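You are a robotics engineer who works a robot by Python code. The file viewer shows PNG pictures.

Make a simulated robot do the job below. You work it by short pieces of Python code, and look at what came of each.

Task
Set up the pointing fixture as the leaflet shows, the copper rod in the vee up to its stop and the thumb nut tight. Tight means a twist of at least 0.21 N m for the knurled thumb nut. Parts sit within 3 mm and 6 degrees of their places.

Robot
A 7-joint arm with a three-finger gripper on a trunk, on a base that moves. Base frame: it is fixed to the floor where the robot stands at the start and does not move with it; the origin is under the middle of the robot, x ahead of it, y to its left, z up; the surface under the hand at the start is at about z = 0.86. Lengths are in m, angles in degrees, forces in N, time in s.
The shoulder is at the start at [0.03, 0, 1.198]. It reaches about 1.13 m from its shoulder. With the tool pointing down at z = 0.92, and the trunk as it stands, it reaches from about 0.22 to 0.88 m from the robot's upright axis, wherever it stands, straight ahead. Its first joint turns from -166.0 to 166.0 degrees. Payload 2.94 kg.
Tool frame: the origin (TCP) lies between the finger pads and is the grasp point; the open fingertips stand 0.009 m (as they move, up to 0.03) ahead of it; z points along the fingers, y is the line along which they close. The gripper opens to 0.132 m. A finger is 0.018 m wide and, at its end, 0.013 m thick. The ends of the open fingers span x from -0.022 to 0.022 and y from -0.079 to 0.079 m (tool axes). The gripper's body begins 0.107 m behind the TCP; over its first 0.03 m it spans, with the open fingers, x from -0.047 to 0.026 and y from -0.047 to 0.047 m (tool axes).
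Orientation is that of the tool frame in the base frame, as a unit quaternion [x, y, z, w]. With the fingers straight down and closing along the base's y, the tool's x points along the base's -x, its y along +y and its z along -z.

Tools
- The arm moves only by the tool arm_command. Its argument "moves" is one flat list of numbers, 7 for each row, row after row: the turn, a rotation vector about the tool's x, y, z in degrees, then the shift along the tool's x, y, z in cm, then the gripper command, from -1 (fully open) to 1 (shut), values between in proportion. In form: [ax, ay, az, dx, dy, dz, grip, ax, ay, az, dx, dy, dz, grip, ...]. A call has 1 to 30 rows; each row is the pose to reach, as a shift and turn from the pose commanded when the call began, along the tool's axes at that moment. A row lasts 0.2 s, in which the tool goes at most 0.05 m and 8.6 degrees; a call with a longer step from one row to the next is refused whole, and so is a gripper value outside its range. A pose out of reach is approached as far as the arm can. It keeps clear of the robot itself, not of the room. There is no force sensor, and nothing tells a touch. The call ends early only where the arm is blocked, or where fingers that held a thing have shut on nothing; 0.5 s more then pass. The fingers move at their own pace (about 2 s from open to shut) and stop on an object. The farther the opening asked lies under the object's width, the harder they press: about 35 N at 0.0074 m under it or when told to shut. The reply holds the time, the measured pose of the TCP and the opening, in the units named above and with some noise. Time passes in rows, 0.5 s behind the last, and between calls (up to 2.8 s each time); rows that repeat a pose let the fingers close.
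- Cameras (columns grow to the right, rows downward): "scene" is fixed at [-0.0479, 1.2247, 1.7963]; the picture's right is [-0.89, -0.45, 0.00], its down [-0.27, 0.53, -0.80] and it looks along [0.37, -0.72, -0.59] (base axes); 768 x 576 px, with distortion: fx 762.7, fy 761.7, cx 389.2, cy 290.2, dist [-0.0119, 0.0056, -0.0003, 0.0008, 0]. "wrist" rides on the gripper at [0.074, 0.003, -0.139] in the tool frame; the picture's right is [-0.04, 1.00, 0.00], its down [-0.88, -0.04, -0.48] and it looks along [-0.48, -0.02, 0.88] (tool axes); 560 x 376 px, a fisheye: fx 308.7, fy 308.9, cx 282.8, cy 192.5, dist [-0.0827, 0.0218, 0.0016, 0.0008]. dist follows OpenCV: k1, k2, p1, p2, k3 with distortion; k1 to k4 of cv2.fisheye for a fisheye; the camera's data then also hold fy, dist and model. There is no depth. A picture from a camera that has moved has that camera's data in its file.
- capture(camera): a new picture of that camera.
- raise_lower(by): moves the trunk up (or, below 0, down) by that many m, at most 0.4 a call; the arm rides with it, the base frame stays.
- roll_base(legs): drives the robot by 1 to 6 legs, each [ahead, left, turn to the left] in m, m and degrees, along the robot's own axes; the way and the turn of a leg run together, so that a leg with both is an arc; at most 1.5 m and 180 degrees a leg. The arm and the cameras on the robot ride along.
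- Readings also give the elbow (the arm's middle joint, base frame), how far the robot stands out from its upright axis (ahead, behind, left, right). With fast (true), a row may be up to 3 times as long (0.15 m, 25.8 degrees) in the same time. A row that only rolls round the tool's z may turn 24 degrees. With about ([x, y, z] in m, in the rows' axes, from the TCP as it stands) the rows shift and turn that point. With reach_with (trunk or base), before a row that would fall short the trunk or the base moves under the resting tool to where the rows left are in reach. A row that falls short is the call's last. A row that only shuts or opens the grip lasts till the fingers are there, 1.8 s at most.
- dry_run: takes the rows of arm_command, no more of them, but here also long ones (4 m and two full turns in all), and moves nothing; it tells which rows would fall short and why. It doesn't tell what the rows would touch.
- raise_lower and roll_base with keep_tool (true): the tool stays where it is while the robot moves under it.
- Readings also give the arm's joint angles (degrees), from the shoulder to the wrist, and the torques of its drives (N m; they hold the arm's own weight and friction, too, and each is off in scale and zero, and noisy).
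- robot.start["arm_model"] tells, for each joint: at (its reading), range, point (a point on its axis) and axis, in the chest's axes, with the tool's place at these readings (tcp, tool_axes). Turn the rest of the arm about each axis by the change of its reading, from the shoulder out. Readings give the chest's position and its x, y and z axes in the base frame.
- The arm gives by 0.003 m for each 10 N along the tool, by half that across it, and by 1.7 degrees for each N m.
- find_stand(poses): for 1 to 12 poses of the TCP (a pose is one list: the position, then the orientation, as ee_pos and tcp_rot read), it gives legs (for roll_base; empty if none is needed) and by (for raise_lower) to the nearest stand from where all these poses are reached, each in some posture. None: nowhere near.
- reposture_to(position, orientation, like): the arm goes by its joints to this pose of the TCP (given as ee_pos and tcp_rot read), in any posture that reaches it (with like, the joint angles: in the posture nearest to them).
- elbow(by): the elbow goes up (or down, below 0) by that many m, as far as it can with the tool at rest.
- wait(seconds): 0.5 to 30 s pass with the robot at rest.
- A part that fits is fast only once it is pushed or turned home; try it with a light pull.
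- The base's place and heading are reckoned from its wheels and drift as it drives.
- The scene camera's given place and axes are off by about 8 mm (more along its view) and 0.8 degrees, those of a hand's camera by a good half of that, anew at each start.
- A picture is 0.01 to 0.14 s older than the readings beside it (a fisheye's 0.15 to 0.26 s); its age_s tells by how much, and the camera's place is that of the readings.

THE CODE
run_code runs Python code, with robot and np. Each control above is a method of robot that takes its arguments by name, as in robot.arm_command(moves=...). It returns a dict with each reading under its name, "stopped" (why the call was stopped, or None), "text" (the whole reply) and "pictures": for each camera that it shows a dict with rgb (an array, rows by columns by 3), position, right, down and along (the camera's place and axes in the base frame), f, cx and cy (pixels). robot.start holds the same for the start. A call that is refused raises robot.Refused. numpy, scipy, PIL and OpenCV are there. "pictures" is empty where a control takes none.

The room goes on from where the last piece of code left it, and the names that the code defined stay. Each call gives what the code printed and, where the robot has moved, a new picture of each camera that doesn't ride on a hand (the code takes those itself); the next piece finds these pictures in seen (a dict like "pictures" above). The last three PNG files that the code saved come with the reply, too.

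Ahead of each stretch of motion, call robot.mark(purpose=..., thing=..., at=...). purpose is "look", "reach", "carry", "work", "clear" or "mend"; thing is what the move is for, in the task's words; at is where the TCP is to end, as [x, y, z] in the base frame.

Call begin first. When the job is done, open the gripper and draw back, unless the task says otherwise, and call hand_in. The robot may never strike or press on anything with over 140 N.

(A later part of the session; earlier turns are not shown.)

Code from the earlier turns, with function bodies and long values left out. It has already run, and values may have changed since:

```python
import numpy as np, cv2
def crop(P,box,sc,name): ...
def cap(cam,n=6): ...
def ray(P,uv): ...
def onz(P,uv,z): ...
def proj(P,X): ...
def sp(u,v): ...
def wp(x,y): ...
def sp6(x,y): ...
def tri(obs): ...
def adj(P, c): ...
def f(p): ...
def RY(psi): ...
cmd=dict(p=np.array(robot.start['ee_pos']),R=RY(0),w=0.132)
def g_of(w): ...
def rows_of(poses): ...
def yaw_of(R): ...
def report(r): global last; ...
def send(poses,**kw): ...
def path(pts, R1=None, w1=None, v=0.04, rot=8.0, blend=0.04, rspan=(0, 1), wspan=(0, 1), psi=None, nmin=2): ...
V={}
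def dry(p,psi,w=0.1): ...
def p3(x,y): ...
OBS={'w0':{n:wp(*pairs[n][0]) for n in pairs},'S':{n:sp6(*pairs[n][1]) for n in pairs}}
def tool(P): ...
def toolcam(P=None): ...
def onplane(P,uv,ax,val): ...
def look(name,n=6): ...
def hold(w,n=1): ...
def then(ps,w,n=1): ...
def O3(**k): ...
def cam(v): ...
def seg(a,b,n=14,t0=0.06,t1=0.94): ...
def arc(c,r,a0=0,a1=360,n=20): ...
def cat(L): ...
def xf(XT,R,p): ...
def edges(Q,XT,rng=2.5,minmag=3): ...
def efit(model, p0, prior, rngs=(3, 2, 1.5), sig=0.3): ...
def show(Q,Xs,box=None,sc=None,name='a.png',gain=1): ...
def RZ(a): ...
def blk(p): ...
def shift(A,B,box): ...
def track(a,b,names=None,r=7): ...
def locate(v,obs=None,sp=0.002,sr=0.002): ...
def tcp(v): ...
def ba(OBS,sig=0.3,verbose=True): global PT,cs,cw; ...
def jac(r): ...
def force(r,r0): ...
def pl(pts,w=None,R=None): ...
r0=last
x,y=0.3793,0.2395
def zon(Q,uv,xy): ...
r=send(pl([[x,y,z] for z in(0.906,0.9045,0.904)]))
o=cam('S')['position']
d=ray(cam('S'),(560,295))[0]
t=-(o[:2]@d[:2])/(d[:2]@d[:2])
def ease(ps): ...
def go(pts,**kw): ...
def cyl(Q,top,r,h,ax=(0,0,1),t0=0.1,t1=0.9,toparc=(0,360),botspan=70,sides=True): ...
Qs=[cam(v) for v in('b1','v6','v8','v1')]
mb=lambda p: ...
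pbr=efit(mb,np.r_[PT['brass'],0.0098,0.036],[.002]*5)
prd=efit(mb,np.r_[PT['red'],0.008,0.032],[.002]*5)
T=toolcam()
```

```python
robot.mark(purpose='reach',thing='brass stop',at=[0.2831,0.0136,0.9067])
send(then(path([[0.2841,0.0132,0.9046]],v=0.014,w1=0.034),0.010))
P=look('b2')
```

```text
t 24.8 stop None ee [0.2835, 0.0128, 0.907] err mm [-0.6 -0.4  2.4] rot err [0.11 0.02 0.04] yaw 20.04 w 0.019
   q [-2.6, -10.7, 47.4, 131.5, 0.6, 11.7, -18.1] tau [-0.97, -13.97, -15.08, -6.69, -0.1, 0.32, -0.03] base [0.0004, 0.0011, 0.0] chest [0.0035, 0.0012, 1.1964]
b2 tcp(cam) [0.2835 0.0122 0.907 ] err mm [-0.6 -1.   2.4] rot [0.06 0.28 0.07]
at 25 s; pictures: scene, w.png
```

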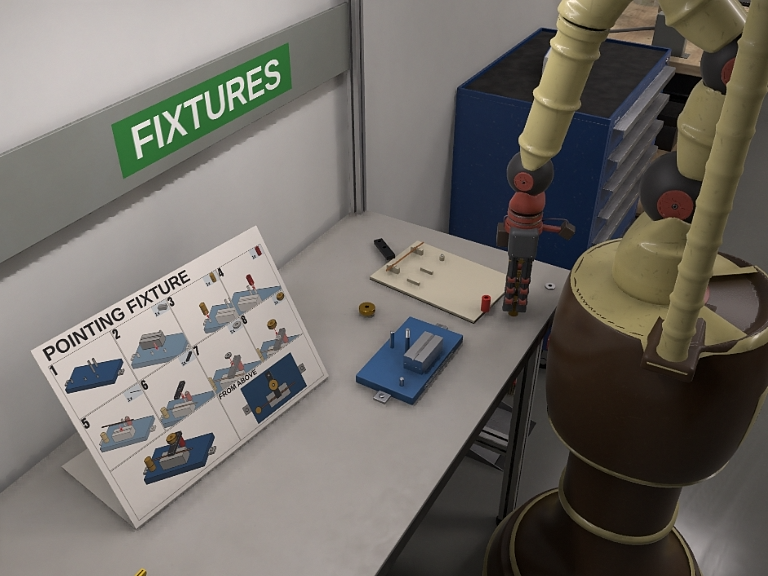

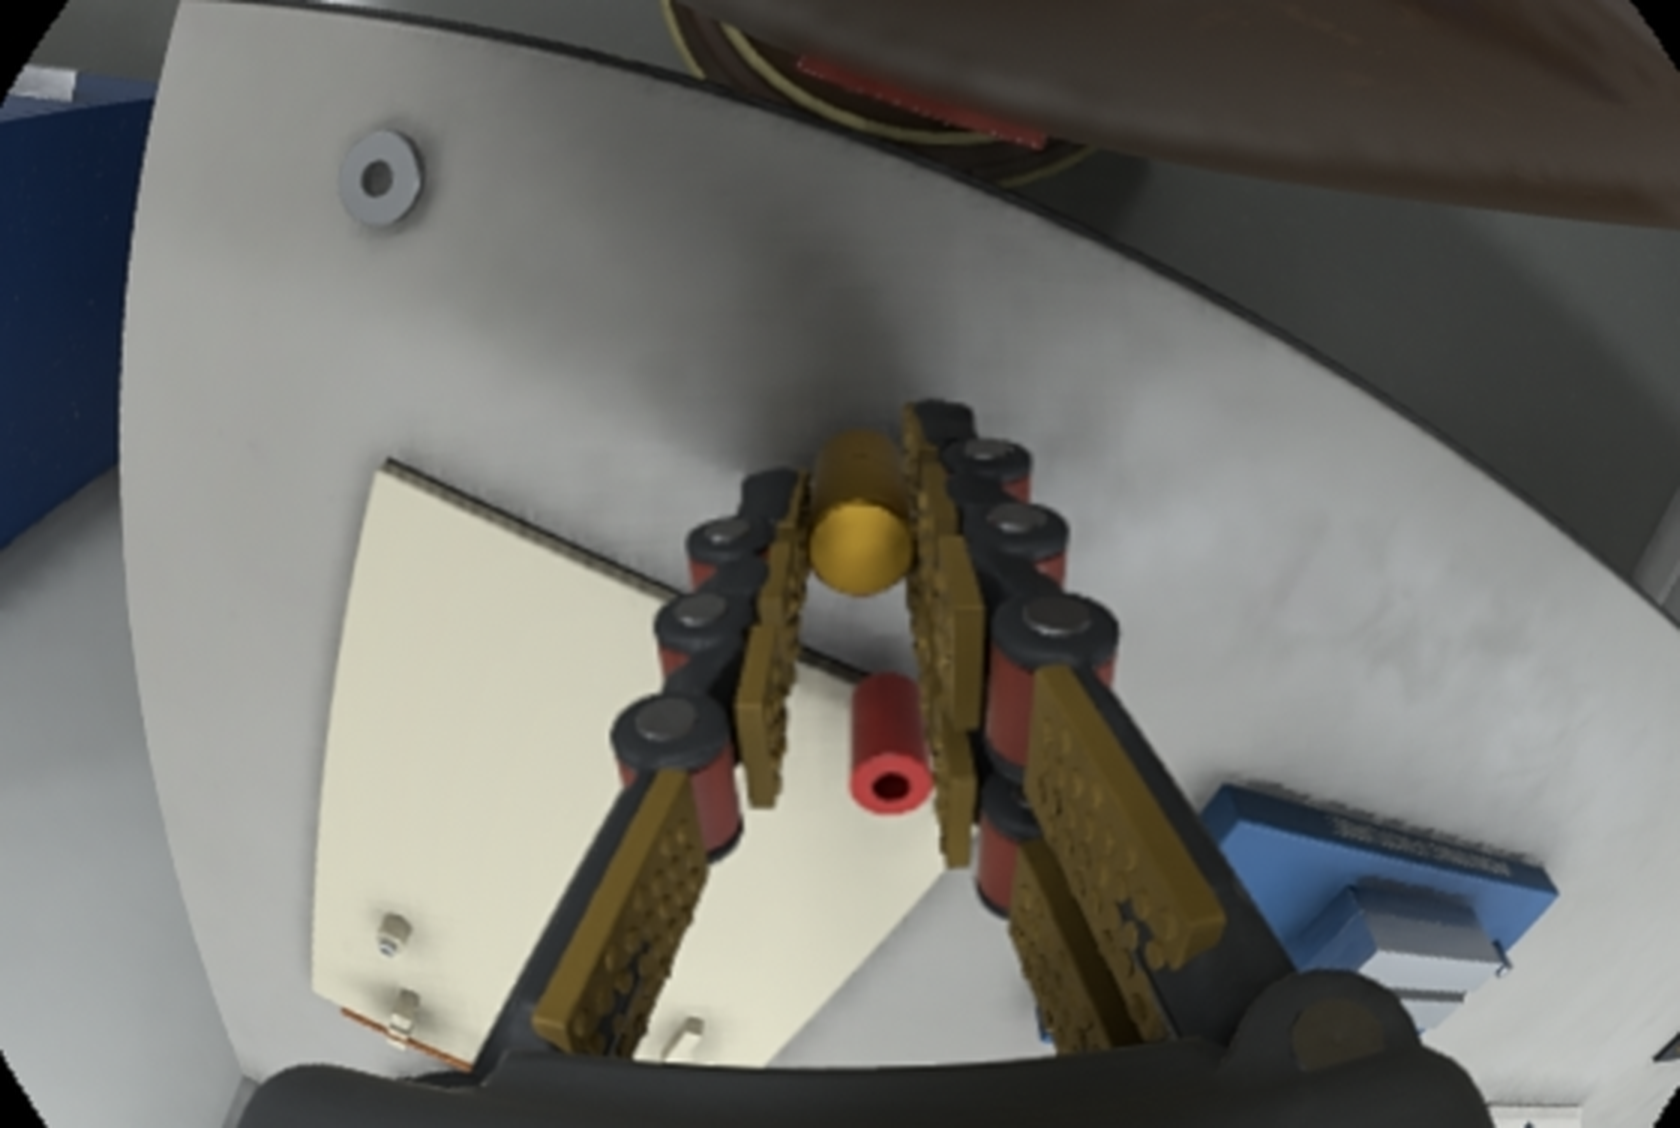

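```python
OBS['b2']=O3(washer=(377,178.5),red=(891,786),matC=(379,469),matA=(313,988),rodA=(342,1011),ball=(387,947),pNm=(1239,817),pNp=(1559,894))
locate('b2')
robot.mark(purpose='carry',thing='brass stop',at=[0.3827,0.3211,0.925])
go([[0.2841,0.0132,0.98],[0.3837,0.3200,0.98],[0.3837,0.3200,0.944]],psi=-3.5,v=0.045,blend=0.03,rspan=(0.1,0.85))
P=look('b3');V['Sb3']=cap('scene',4)
```

```text
b2 tcp [0.2832 0.0128 0.9066] vs cmd mm [-0.9  -0.35  1.95] rot [-0.05  0.22  0.08] res 1.116520860993262
13 rows
t 27.7 stop None ee [0.383, 0.3197, 0.9458] err mm [-0.7 -0.3  1.8] rot err [-0.22  0.24 -0.17] yaw -3.67 w 0.0188
   q [-42.1, 9.2, 35.5, 104.1, -0.1, 31.3, 45.8] tau [-0.71, -26.28, -21.22, -10.91, -0.03, 0.33, -0.19] base [0.0004, 0.0011, 0.0] chest [0.0027, 0.0026, 1.1966]
b3 tcp(cam) [0.3841 0.3198 0.9453] err mm [ 0.4 -0.2  1.3] rot [-0.32  0.39 -0.09]
at 28 s; pictures: scene, w.png
```

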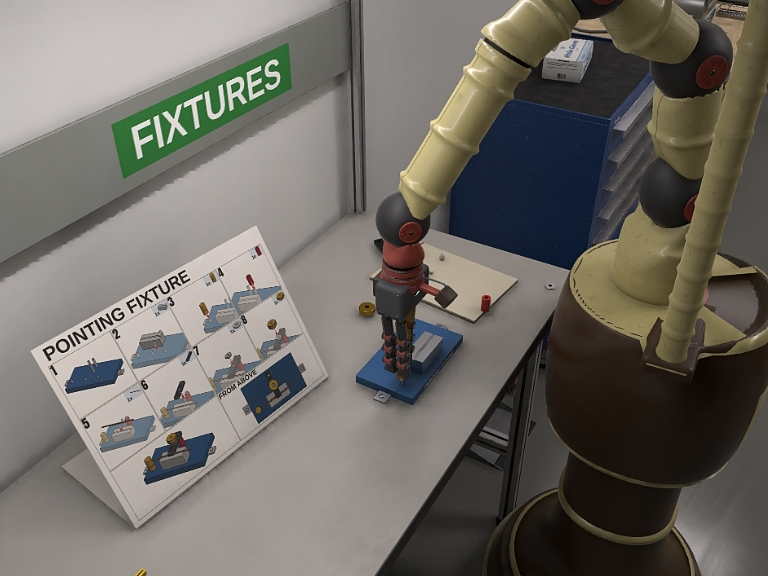

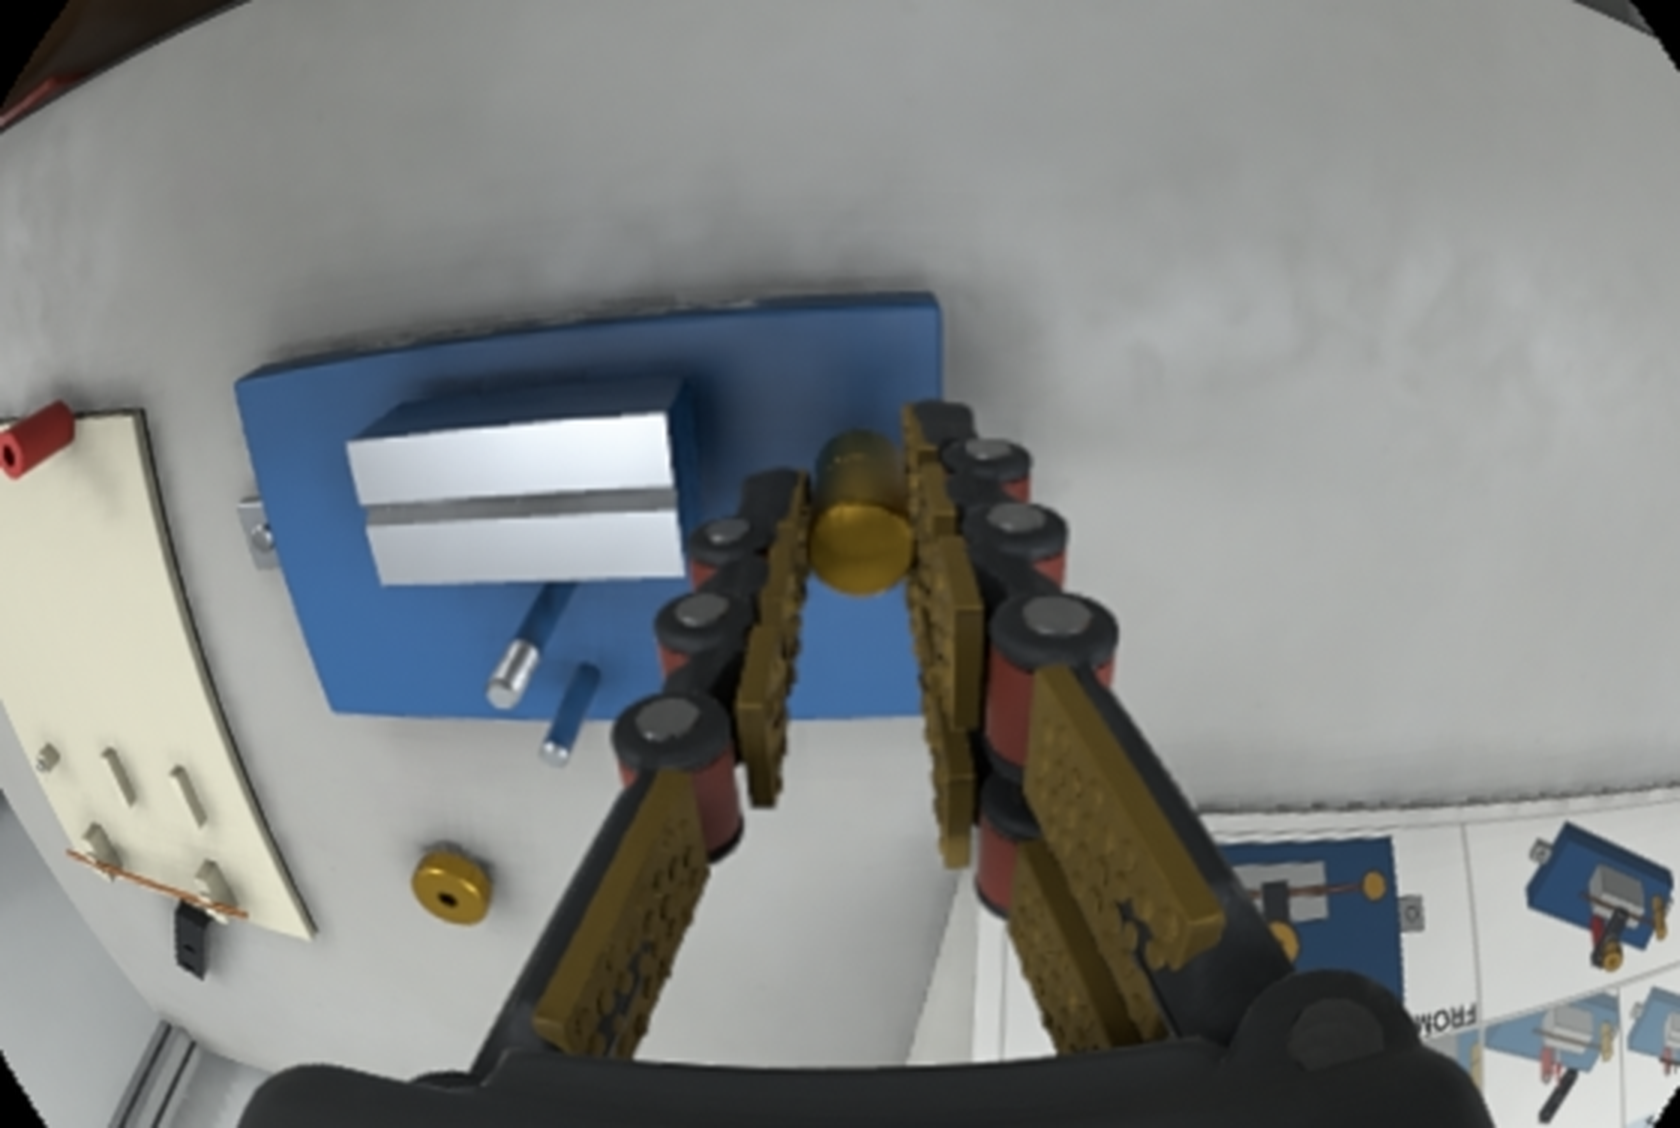

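```python
OBS['b3']=O3(pNm=(236,385),pNp=(941,309),pFm=(333,712),stud=(503,693),heel=(555,754),nut=(447,899),red=(9,457),bolt1=(261,538),rodA=(68,852),rodB=(246,915),matB=(311,938),ball=(42,765))
locate('b3')
Q=cam('b3');p7,R7=tcp('b3')
Q2=cam('b2');p2,R2=tcp('b2')
m=lambda p:[(Q2,cyl(Q2,p[:3],p[3],0.038,ax=(p[4],p[5],1),t0=0.35))]
pp=efit(m,np.r_[pbr[:3],0.0098,0,0],[.002,.002,.0003,.0005,.01,.01])
print('in tool: top',R2.T@(pp[:3]-p2),'bottom',R2.T@(pp[:3]-0.038*np.array([pp[4],pp[5],1])-p2))
top=p7+R7@R2.T@(pp[:3]-p2)
m=lambda p:[(Q,cyl(Q,p[:3],p[3],0.038,ax=(p[4],p[5],1),t0=0.35))]
pq=efit(m,np.r_[top,0.0098,0,0],[.002,.002,.0003,.0005,.01,.01])
print('bottom',pq[:3]-0.038*np.array([pq[4],pq[5],1]),'pin',PT['pinS'])
def blk2(p,Q):
    a,b,h=p[4]/2,p[5]/2,p[6]
    XT=cat([seg((-a,-b,0),(-a,b,0)),seg((a,-b,0),(a,b,0)),seg((-a,-b,-h),(-a,b,-h)),seg((-a,-b,0),(a,-b,0)),seg((-a,b,0),(a,b,0))])
    return [(Q,xf(XT,RZ(p[3]),p[:3]))]
c0=(PT['pin1']+PT['pin2'])/2
pv=efit(lambda p:blk2(p,Q)+blk2(p,cam('v9')),[c0[0],c0[1],0.9055,-3.4,0.038,0.08,0.030],[.002,.002,.002,1,.001,.001,.001])
show(Q,[m(pq)[0][1][0],blk2(pv,Q)[0][1][0]]+[PT[n] for n in('pNm','pNp','pFm','stud','heel')])
crop(V['Sb3'],(370,330,450,410),10,'b.png')
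```

```text
b3 tcp [0.3819 0.3202 0.9471] vs cmd mm [-1.75  0.21  3.14] rot [-0.23  0.35 -0.01] res 0.7073006189655757
fit [0.2839 0.0132 0.8947 0.0095 0.0219 0.0059] sd [0.0002 0.0001 0.0003 0.     0.0036 0.0036] med res px 0.25 n 55
in tool: top [-0.0008  0.0001  0.0118] bottom [-0.0001  0.0001  0.0498]
fit [ 0.3823  0.3202  0.9353  0.0097  0.0039 -0.0041] sd [0.0002 0.0001 0.0003 0.     0.0036 0.0039] med res px 0.23 n 54
bottom [0.3821 0.3204 0.8973] pin [0.3827 0.3211 0.8906]
fit [ 0.3786  0.24    0.9051 -3.5481  0.0386  0.0808  0.0287] sd [0.0001 0.     0.0002 0.0766 0.0001 0.0001 0.0003] med res px 0.2 n 136
a.png box (63, 87, 327, 266) sc 5
at 28 s; pictures: a.png, b.png
```

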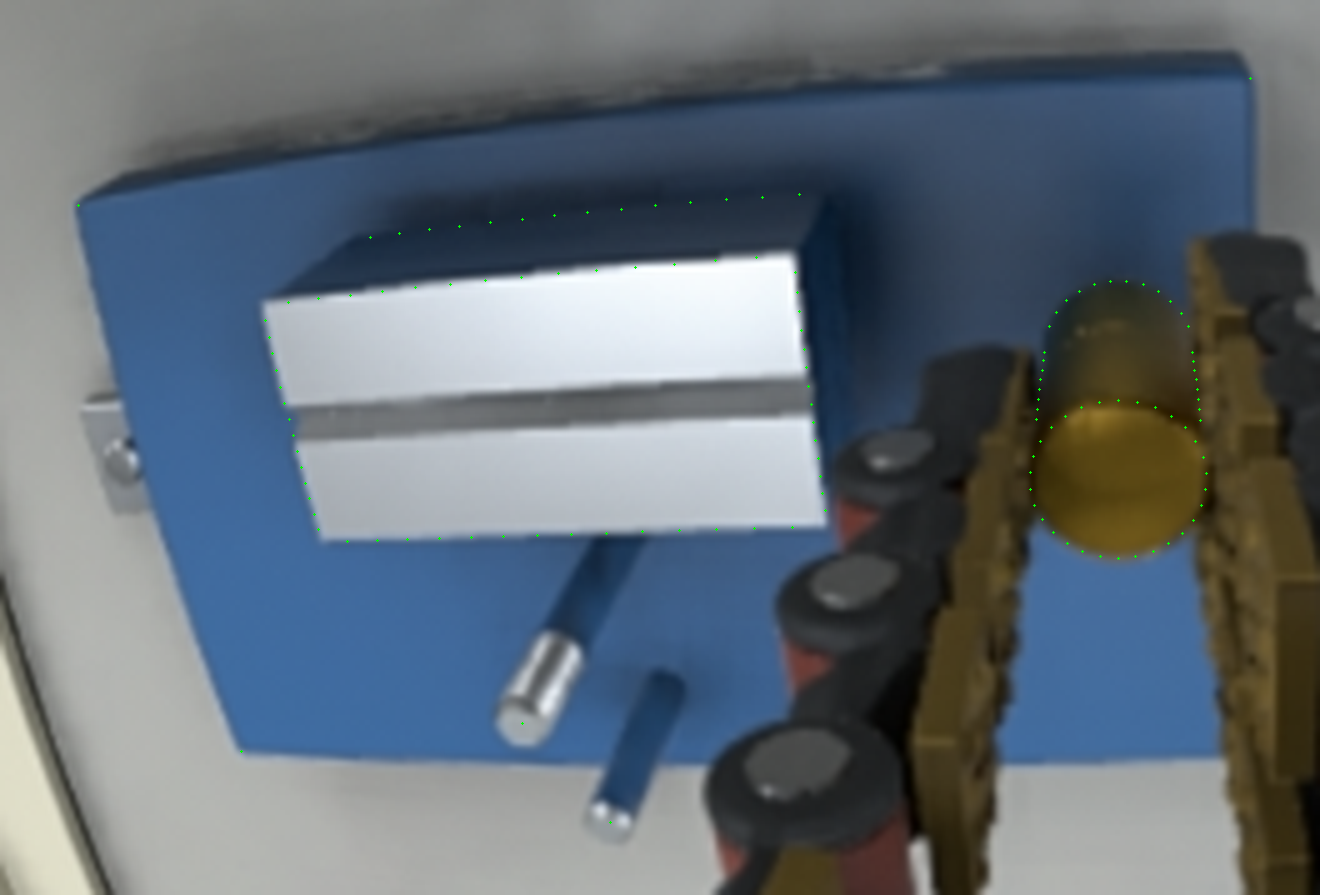

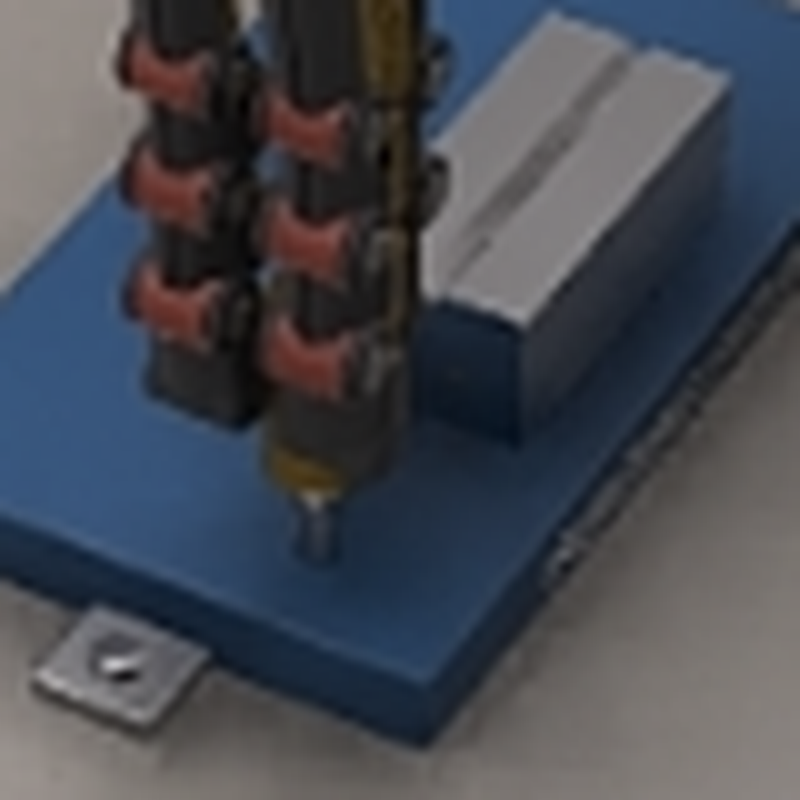

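```python
r0=last
robot.mark(purpose='carry',thing='brass stop',at=[0.3827,0.3211,0.925])
x,y=0.3844,0.3207
r=send(pl([[x,y,z] for z in(0.9415,0.939,0.9365,0.934,0.9315)]))
F=force(r,r0)
if F[2]<7:
    r=send(pl([[x,y,z] for z in(0.9275,0.924,0.9215,0.920)]));F=force(r,r0)
P=look('b4');print(shift(V['b3'],V['b4'],(272,160,302,200)))
```

```text
t 29.0 stop None ee [0.3832, 0.3208, 0.9337] err mm [-1.2  0.1  2.2] rot err [-0.56  0.48 -0.05] yaw -3.55 w 0.0188
   q [-42.3, 10.7, 36.0, 103.3, -0.1, 30.6, 46.0] tau [-0.25, -27.95, -23.45, -13.12, -0.1, -1.06, -0.11] base [0.0004, 0.0011, 0.0] chest [0.0026, 0.0023, 1.1965]
   force on tool [-3.7 -2.2  0.2] moment [-0.12  0.16  0.08]
t 30.1 stop None ee [0.3833, 0.3205, 0.9253] err mm [-1.1 -0.2  5.3] rot err [-0.33  0.35 -0.05] yaw -3.55 w 0.0188
   q [-42.3, 11.4, 36.5, 103.0, -0.2, 29.4, 46.0] tau [-1.1, -25.0, -19.74, -11.37, 0.15, -1.63, -0.24] base [0.0004, 0.0011, 0.0] chest [0.0021, 0.002, 1.1965]
   force on tool [-3.1 -4.3  9.6] moment [-0.34  0.26 -0.05]
b4 tcp(cam) [0.3835 0.3204 0.9241] err mm [-0.9 -0.3  4.1] rot [-0.54  0.45 -0.15]
(array([0.0123, 0.1325], dtype=float32), 0.9231599482061092)
at 30 s; pictures: scene, w.png
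```

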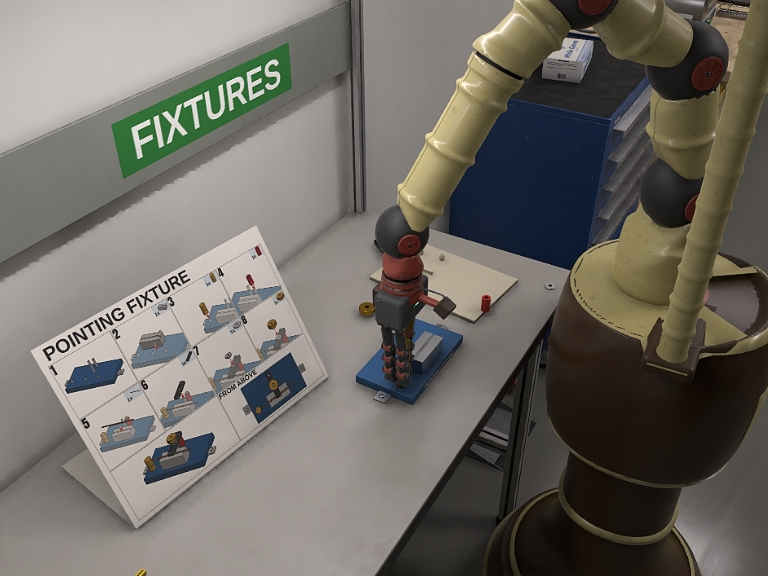

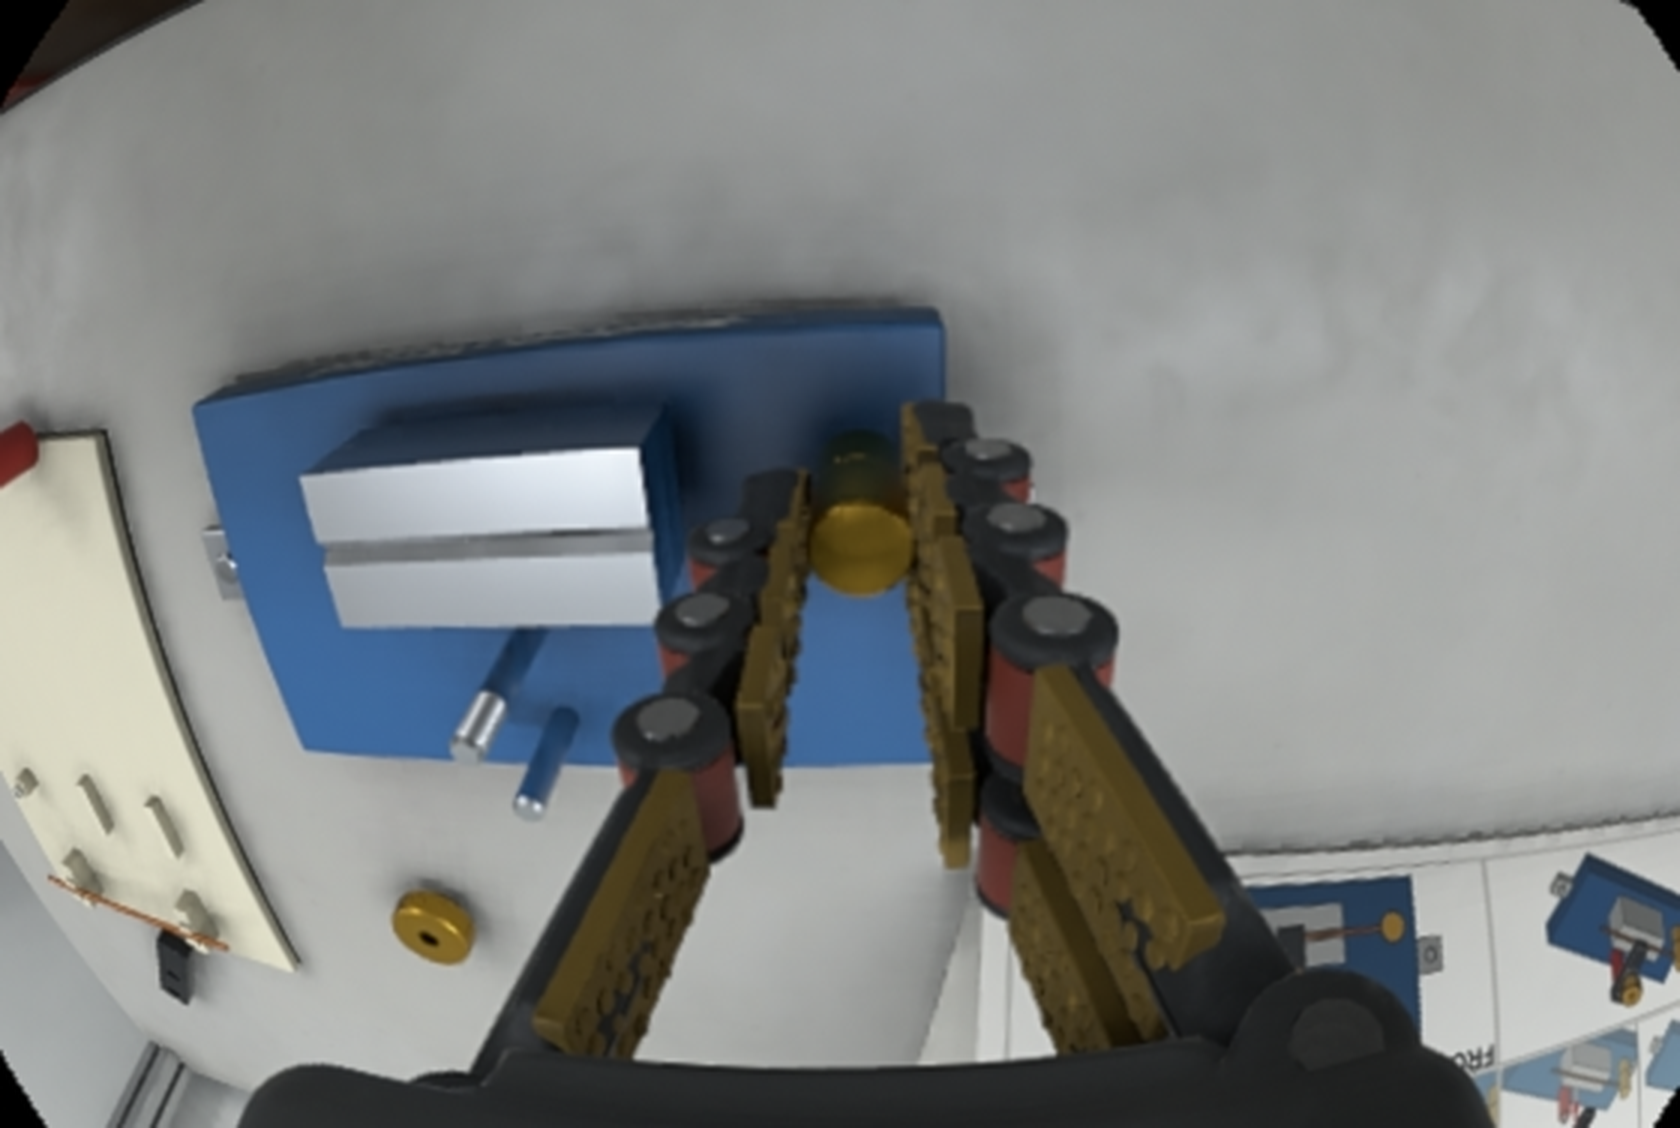

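```python
robot.mark(purpose='clear',thing='brass stop',at=[x,y,0.975])
send(pl([[x-0.0005,y-0.0005,0.9228]])+pl([[x-0.0005,y-0.0005,0.9228]],w=0.036))
robot.mark(purpose='reach',thing='red spacer',at=[0.3348,0.0369,0.9086])
go([[x-0.0005,y-0.0005,0.98],[0.3358,0.0368,0.98],[0.3358,0.0368,0.938]],v=0.045,blend=0.028)
P=look('r1')
```

```text
t 31.2 stop None ee [0.3837, 0.3201, 0.9245] err mm [-0.2 -0.1  1.7] rot err [-0.23  0.01 -0.05] yaw -3.55 w 0.0359
   q [-42.3, 10.9, 36.7, 103.5, -0.4, 28.7, 46.2] tau [-1.03, -26.36, -19.87, -9.49, -0.2, 0.19, -0.2] base [0.0005, 0.0011, 0.0] chest [0.0039, 0.004, 1.1972]
12 rows
t 34.0 stop None ee [0.3345, 0.0362, 0.9418] err mm [-1.3 -0.6  3.8] rot err [0.   0.11 0.06] yaw -3.44 w 0.0359
   q [-6.6, -8.9, 41.9, 126.8, 0.0, 20.3, 10.2] tau [-2.2, -15.45, -16.38, -8.1, -0.1, 0.18, -0.11] base [0.0004, 0.0011, 0.0] chest [0.0025, 0.0018, 1.1965]
r1 tcp(cam) [0.3346 0.0357 0.9412] err mm [-1.2 -1.1  3.2] rot [-0.01  0.26 -0.05]
at 34 s; pictures: scene, w.png
```

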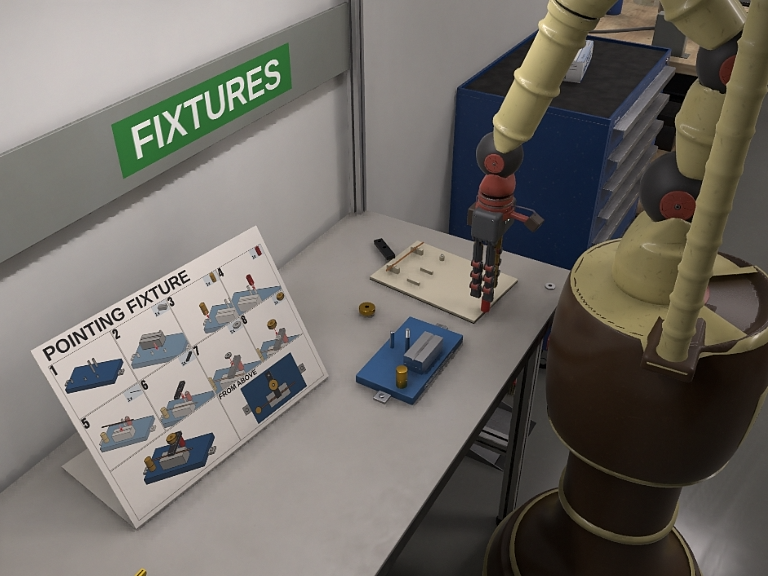

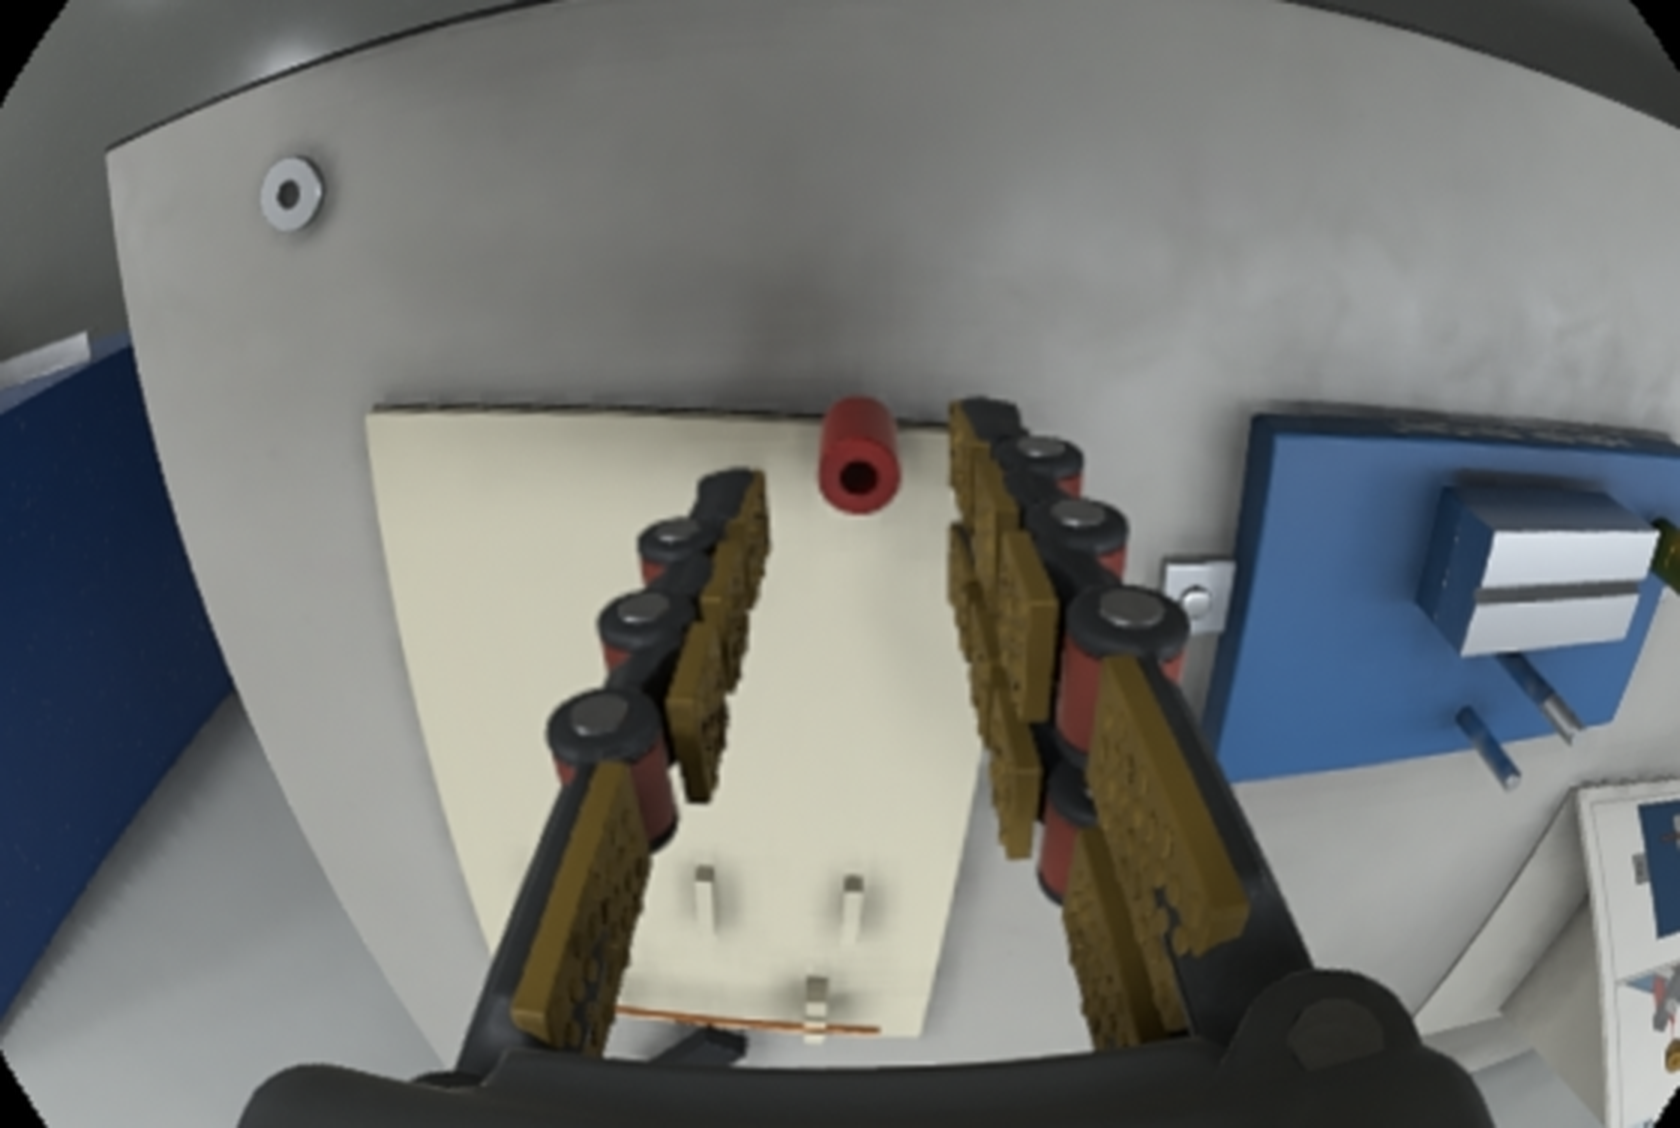

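```python
OBS['r1']=O3(washer=(289,194),red=(859,477),matC=(367,415),matB=(921,1036),rodB=(880,1029),pNm=(1275,432),bolt1=(1197,603),pFp=(1613,719),heel=(1513,781),stud=(1578,737))
locate('r1')
p,R=tcp('r1');c=onz(cam('r1'),OBS['r1']['red'],0.8957);d=c-p;print(c,d)
tgt=cmd['p']+[d[0]+0.0002,d[1],0];tgt[2]=0.9063;print(tgt)
assert np.hypot(*d[:2])<0.003
robot.mark(purpose='reach',thing='red spacer',at=[0.3348,0.0369,0.9086])
send(then(path([tgt],v=0.014),0.008))
P=look('r2')
```

```text
r1 tcp [0.3353 0.0366 0.94  ] vs cmd mm [-0.53 -0.15  2.04] rot [-0.16  0.34 -0.09] res 1.3475818594010889
[0.3346 0.0367 0.8957] [-0.0007  0.0001 -0.0443]
[0.3353 0.0369 0.9063]
t 36.0 stop None ee [0.3358, 0.0343, 0.9098] err mm [ 0.5 -2.6  3.5] rot err [-0.11  0.12 -0.05] yaw -3.55 w 0.0161
   q [-6.6, -5.4, 45.1, 124.7, -0.4, 15.6, 10.6] tau [-1.5, -17.3, -16.23, -7.62, -0.11, 0.21, -0.09] base [0.0004, 0.0011, 0.0] chest [0.003, 0.0019, 1.1965]
r2 tcp(cam) [0.3346 0.0352 0.9082] err mm [-0.7 -1.6  1.9] rot [-0.2   0.4  -0.12]
at 36 s; pictures: scene, w.png
```

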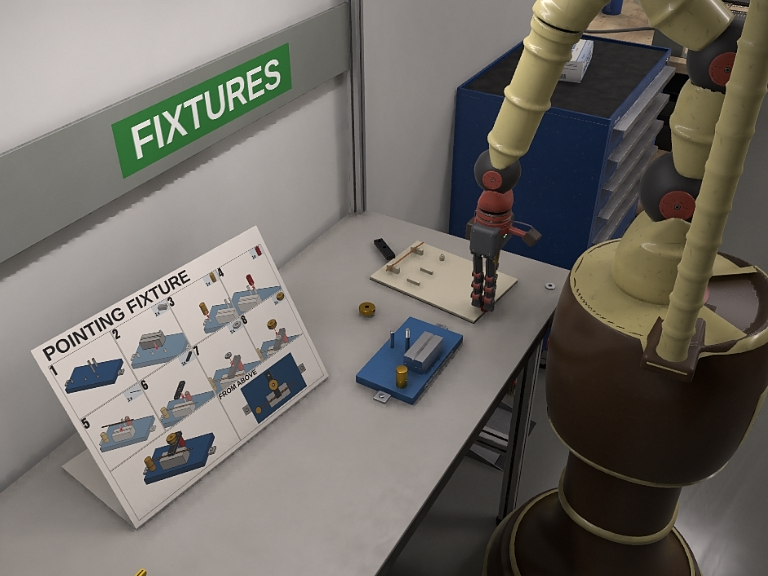

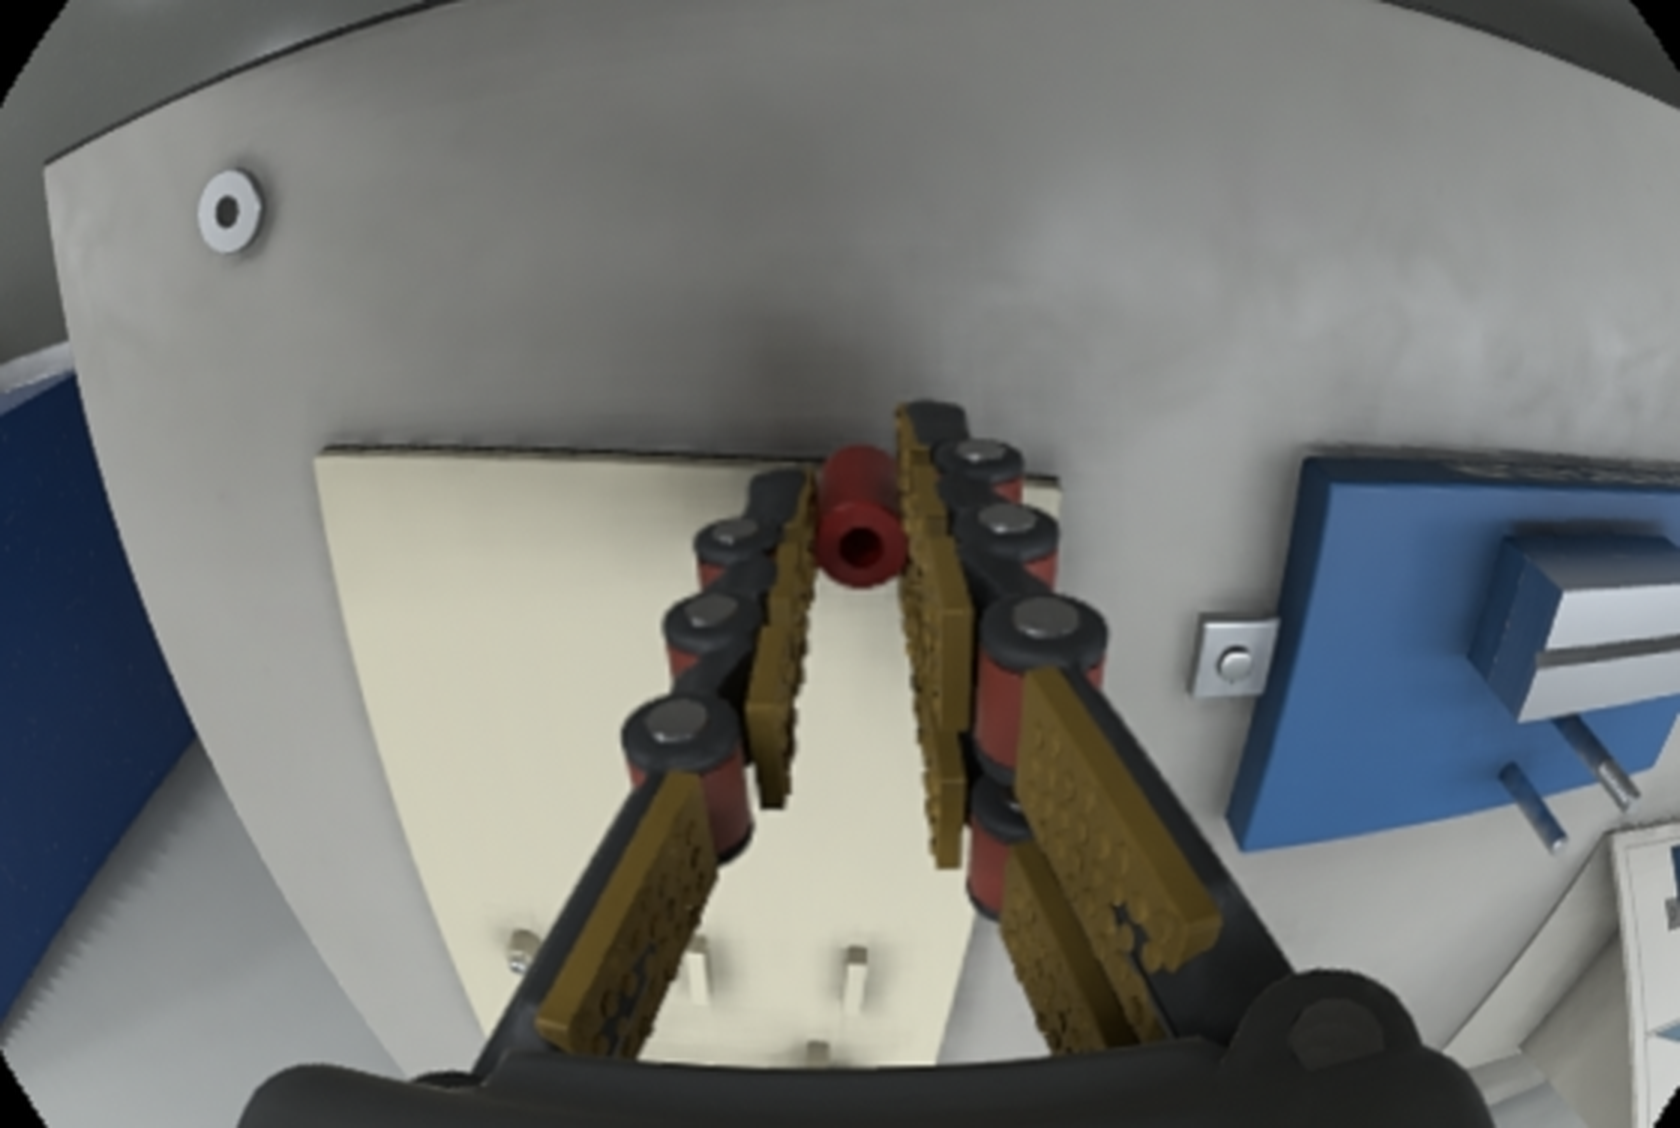

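```python
OBS['r2']=O3(washer=(227,212),matC=(316,458),pNm=(1331,483),bolt1=(1237,666),pFm=(1245,852),heel=(1559,846),stud=(1631,802),ball=(517,967))
locate('r2')
robot.mark(purpose='carry',thing='red spacer',at=[0.444,0.2364,0.919])
go([[0.3353,0.0369,0.988],[0.4448,0.236,0.988],[0.4448,0.236,0.9595]],v=0.045,blend=0.03)
P=look('r3');V['Sr3']=cap('scene',4)
```

```text
r2 tcp [0.3351 0.0357 0.9089] vs cmd mm [-0.24 -1.14  2.64] rot [-0.09  0.62 -0.11] res 1.2234677772449913
10 rows
t 38.3 stop None ee [0.4439, 0.237, 0.9629] err mm [-0.9  1.   3.4] rot err [-0.11  0.12 -0.05] yaw -3.55 w 0.0161
   q [-29.7, 7.7, 34.7, 104.3, 0.0, 33.2, 33.3] tau [-1.79, -24.76, -20.28, -11.6, -0.05, 0.21, -0.1] base [0.0004, 0.0011, 0.0] chest [0.0039, 0.0033, 1.1979]
r3 tcp(cam) [0.4445 0.238  0.9616] err mm [-0.3  2.   2.1] rot [-0.11  0.22 -0.12]
at 38 s; pictures: scene, w.png
```

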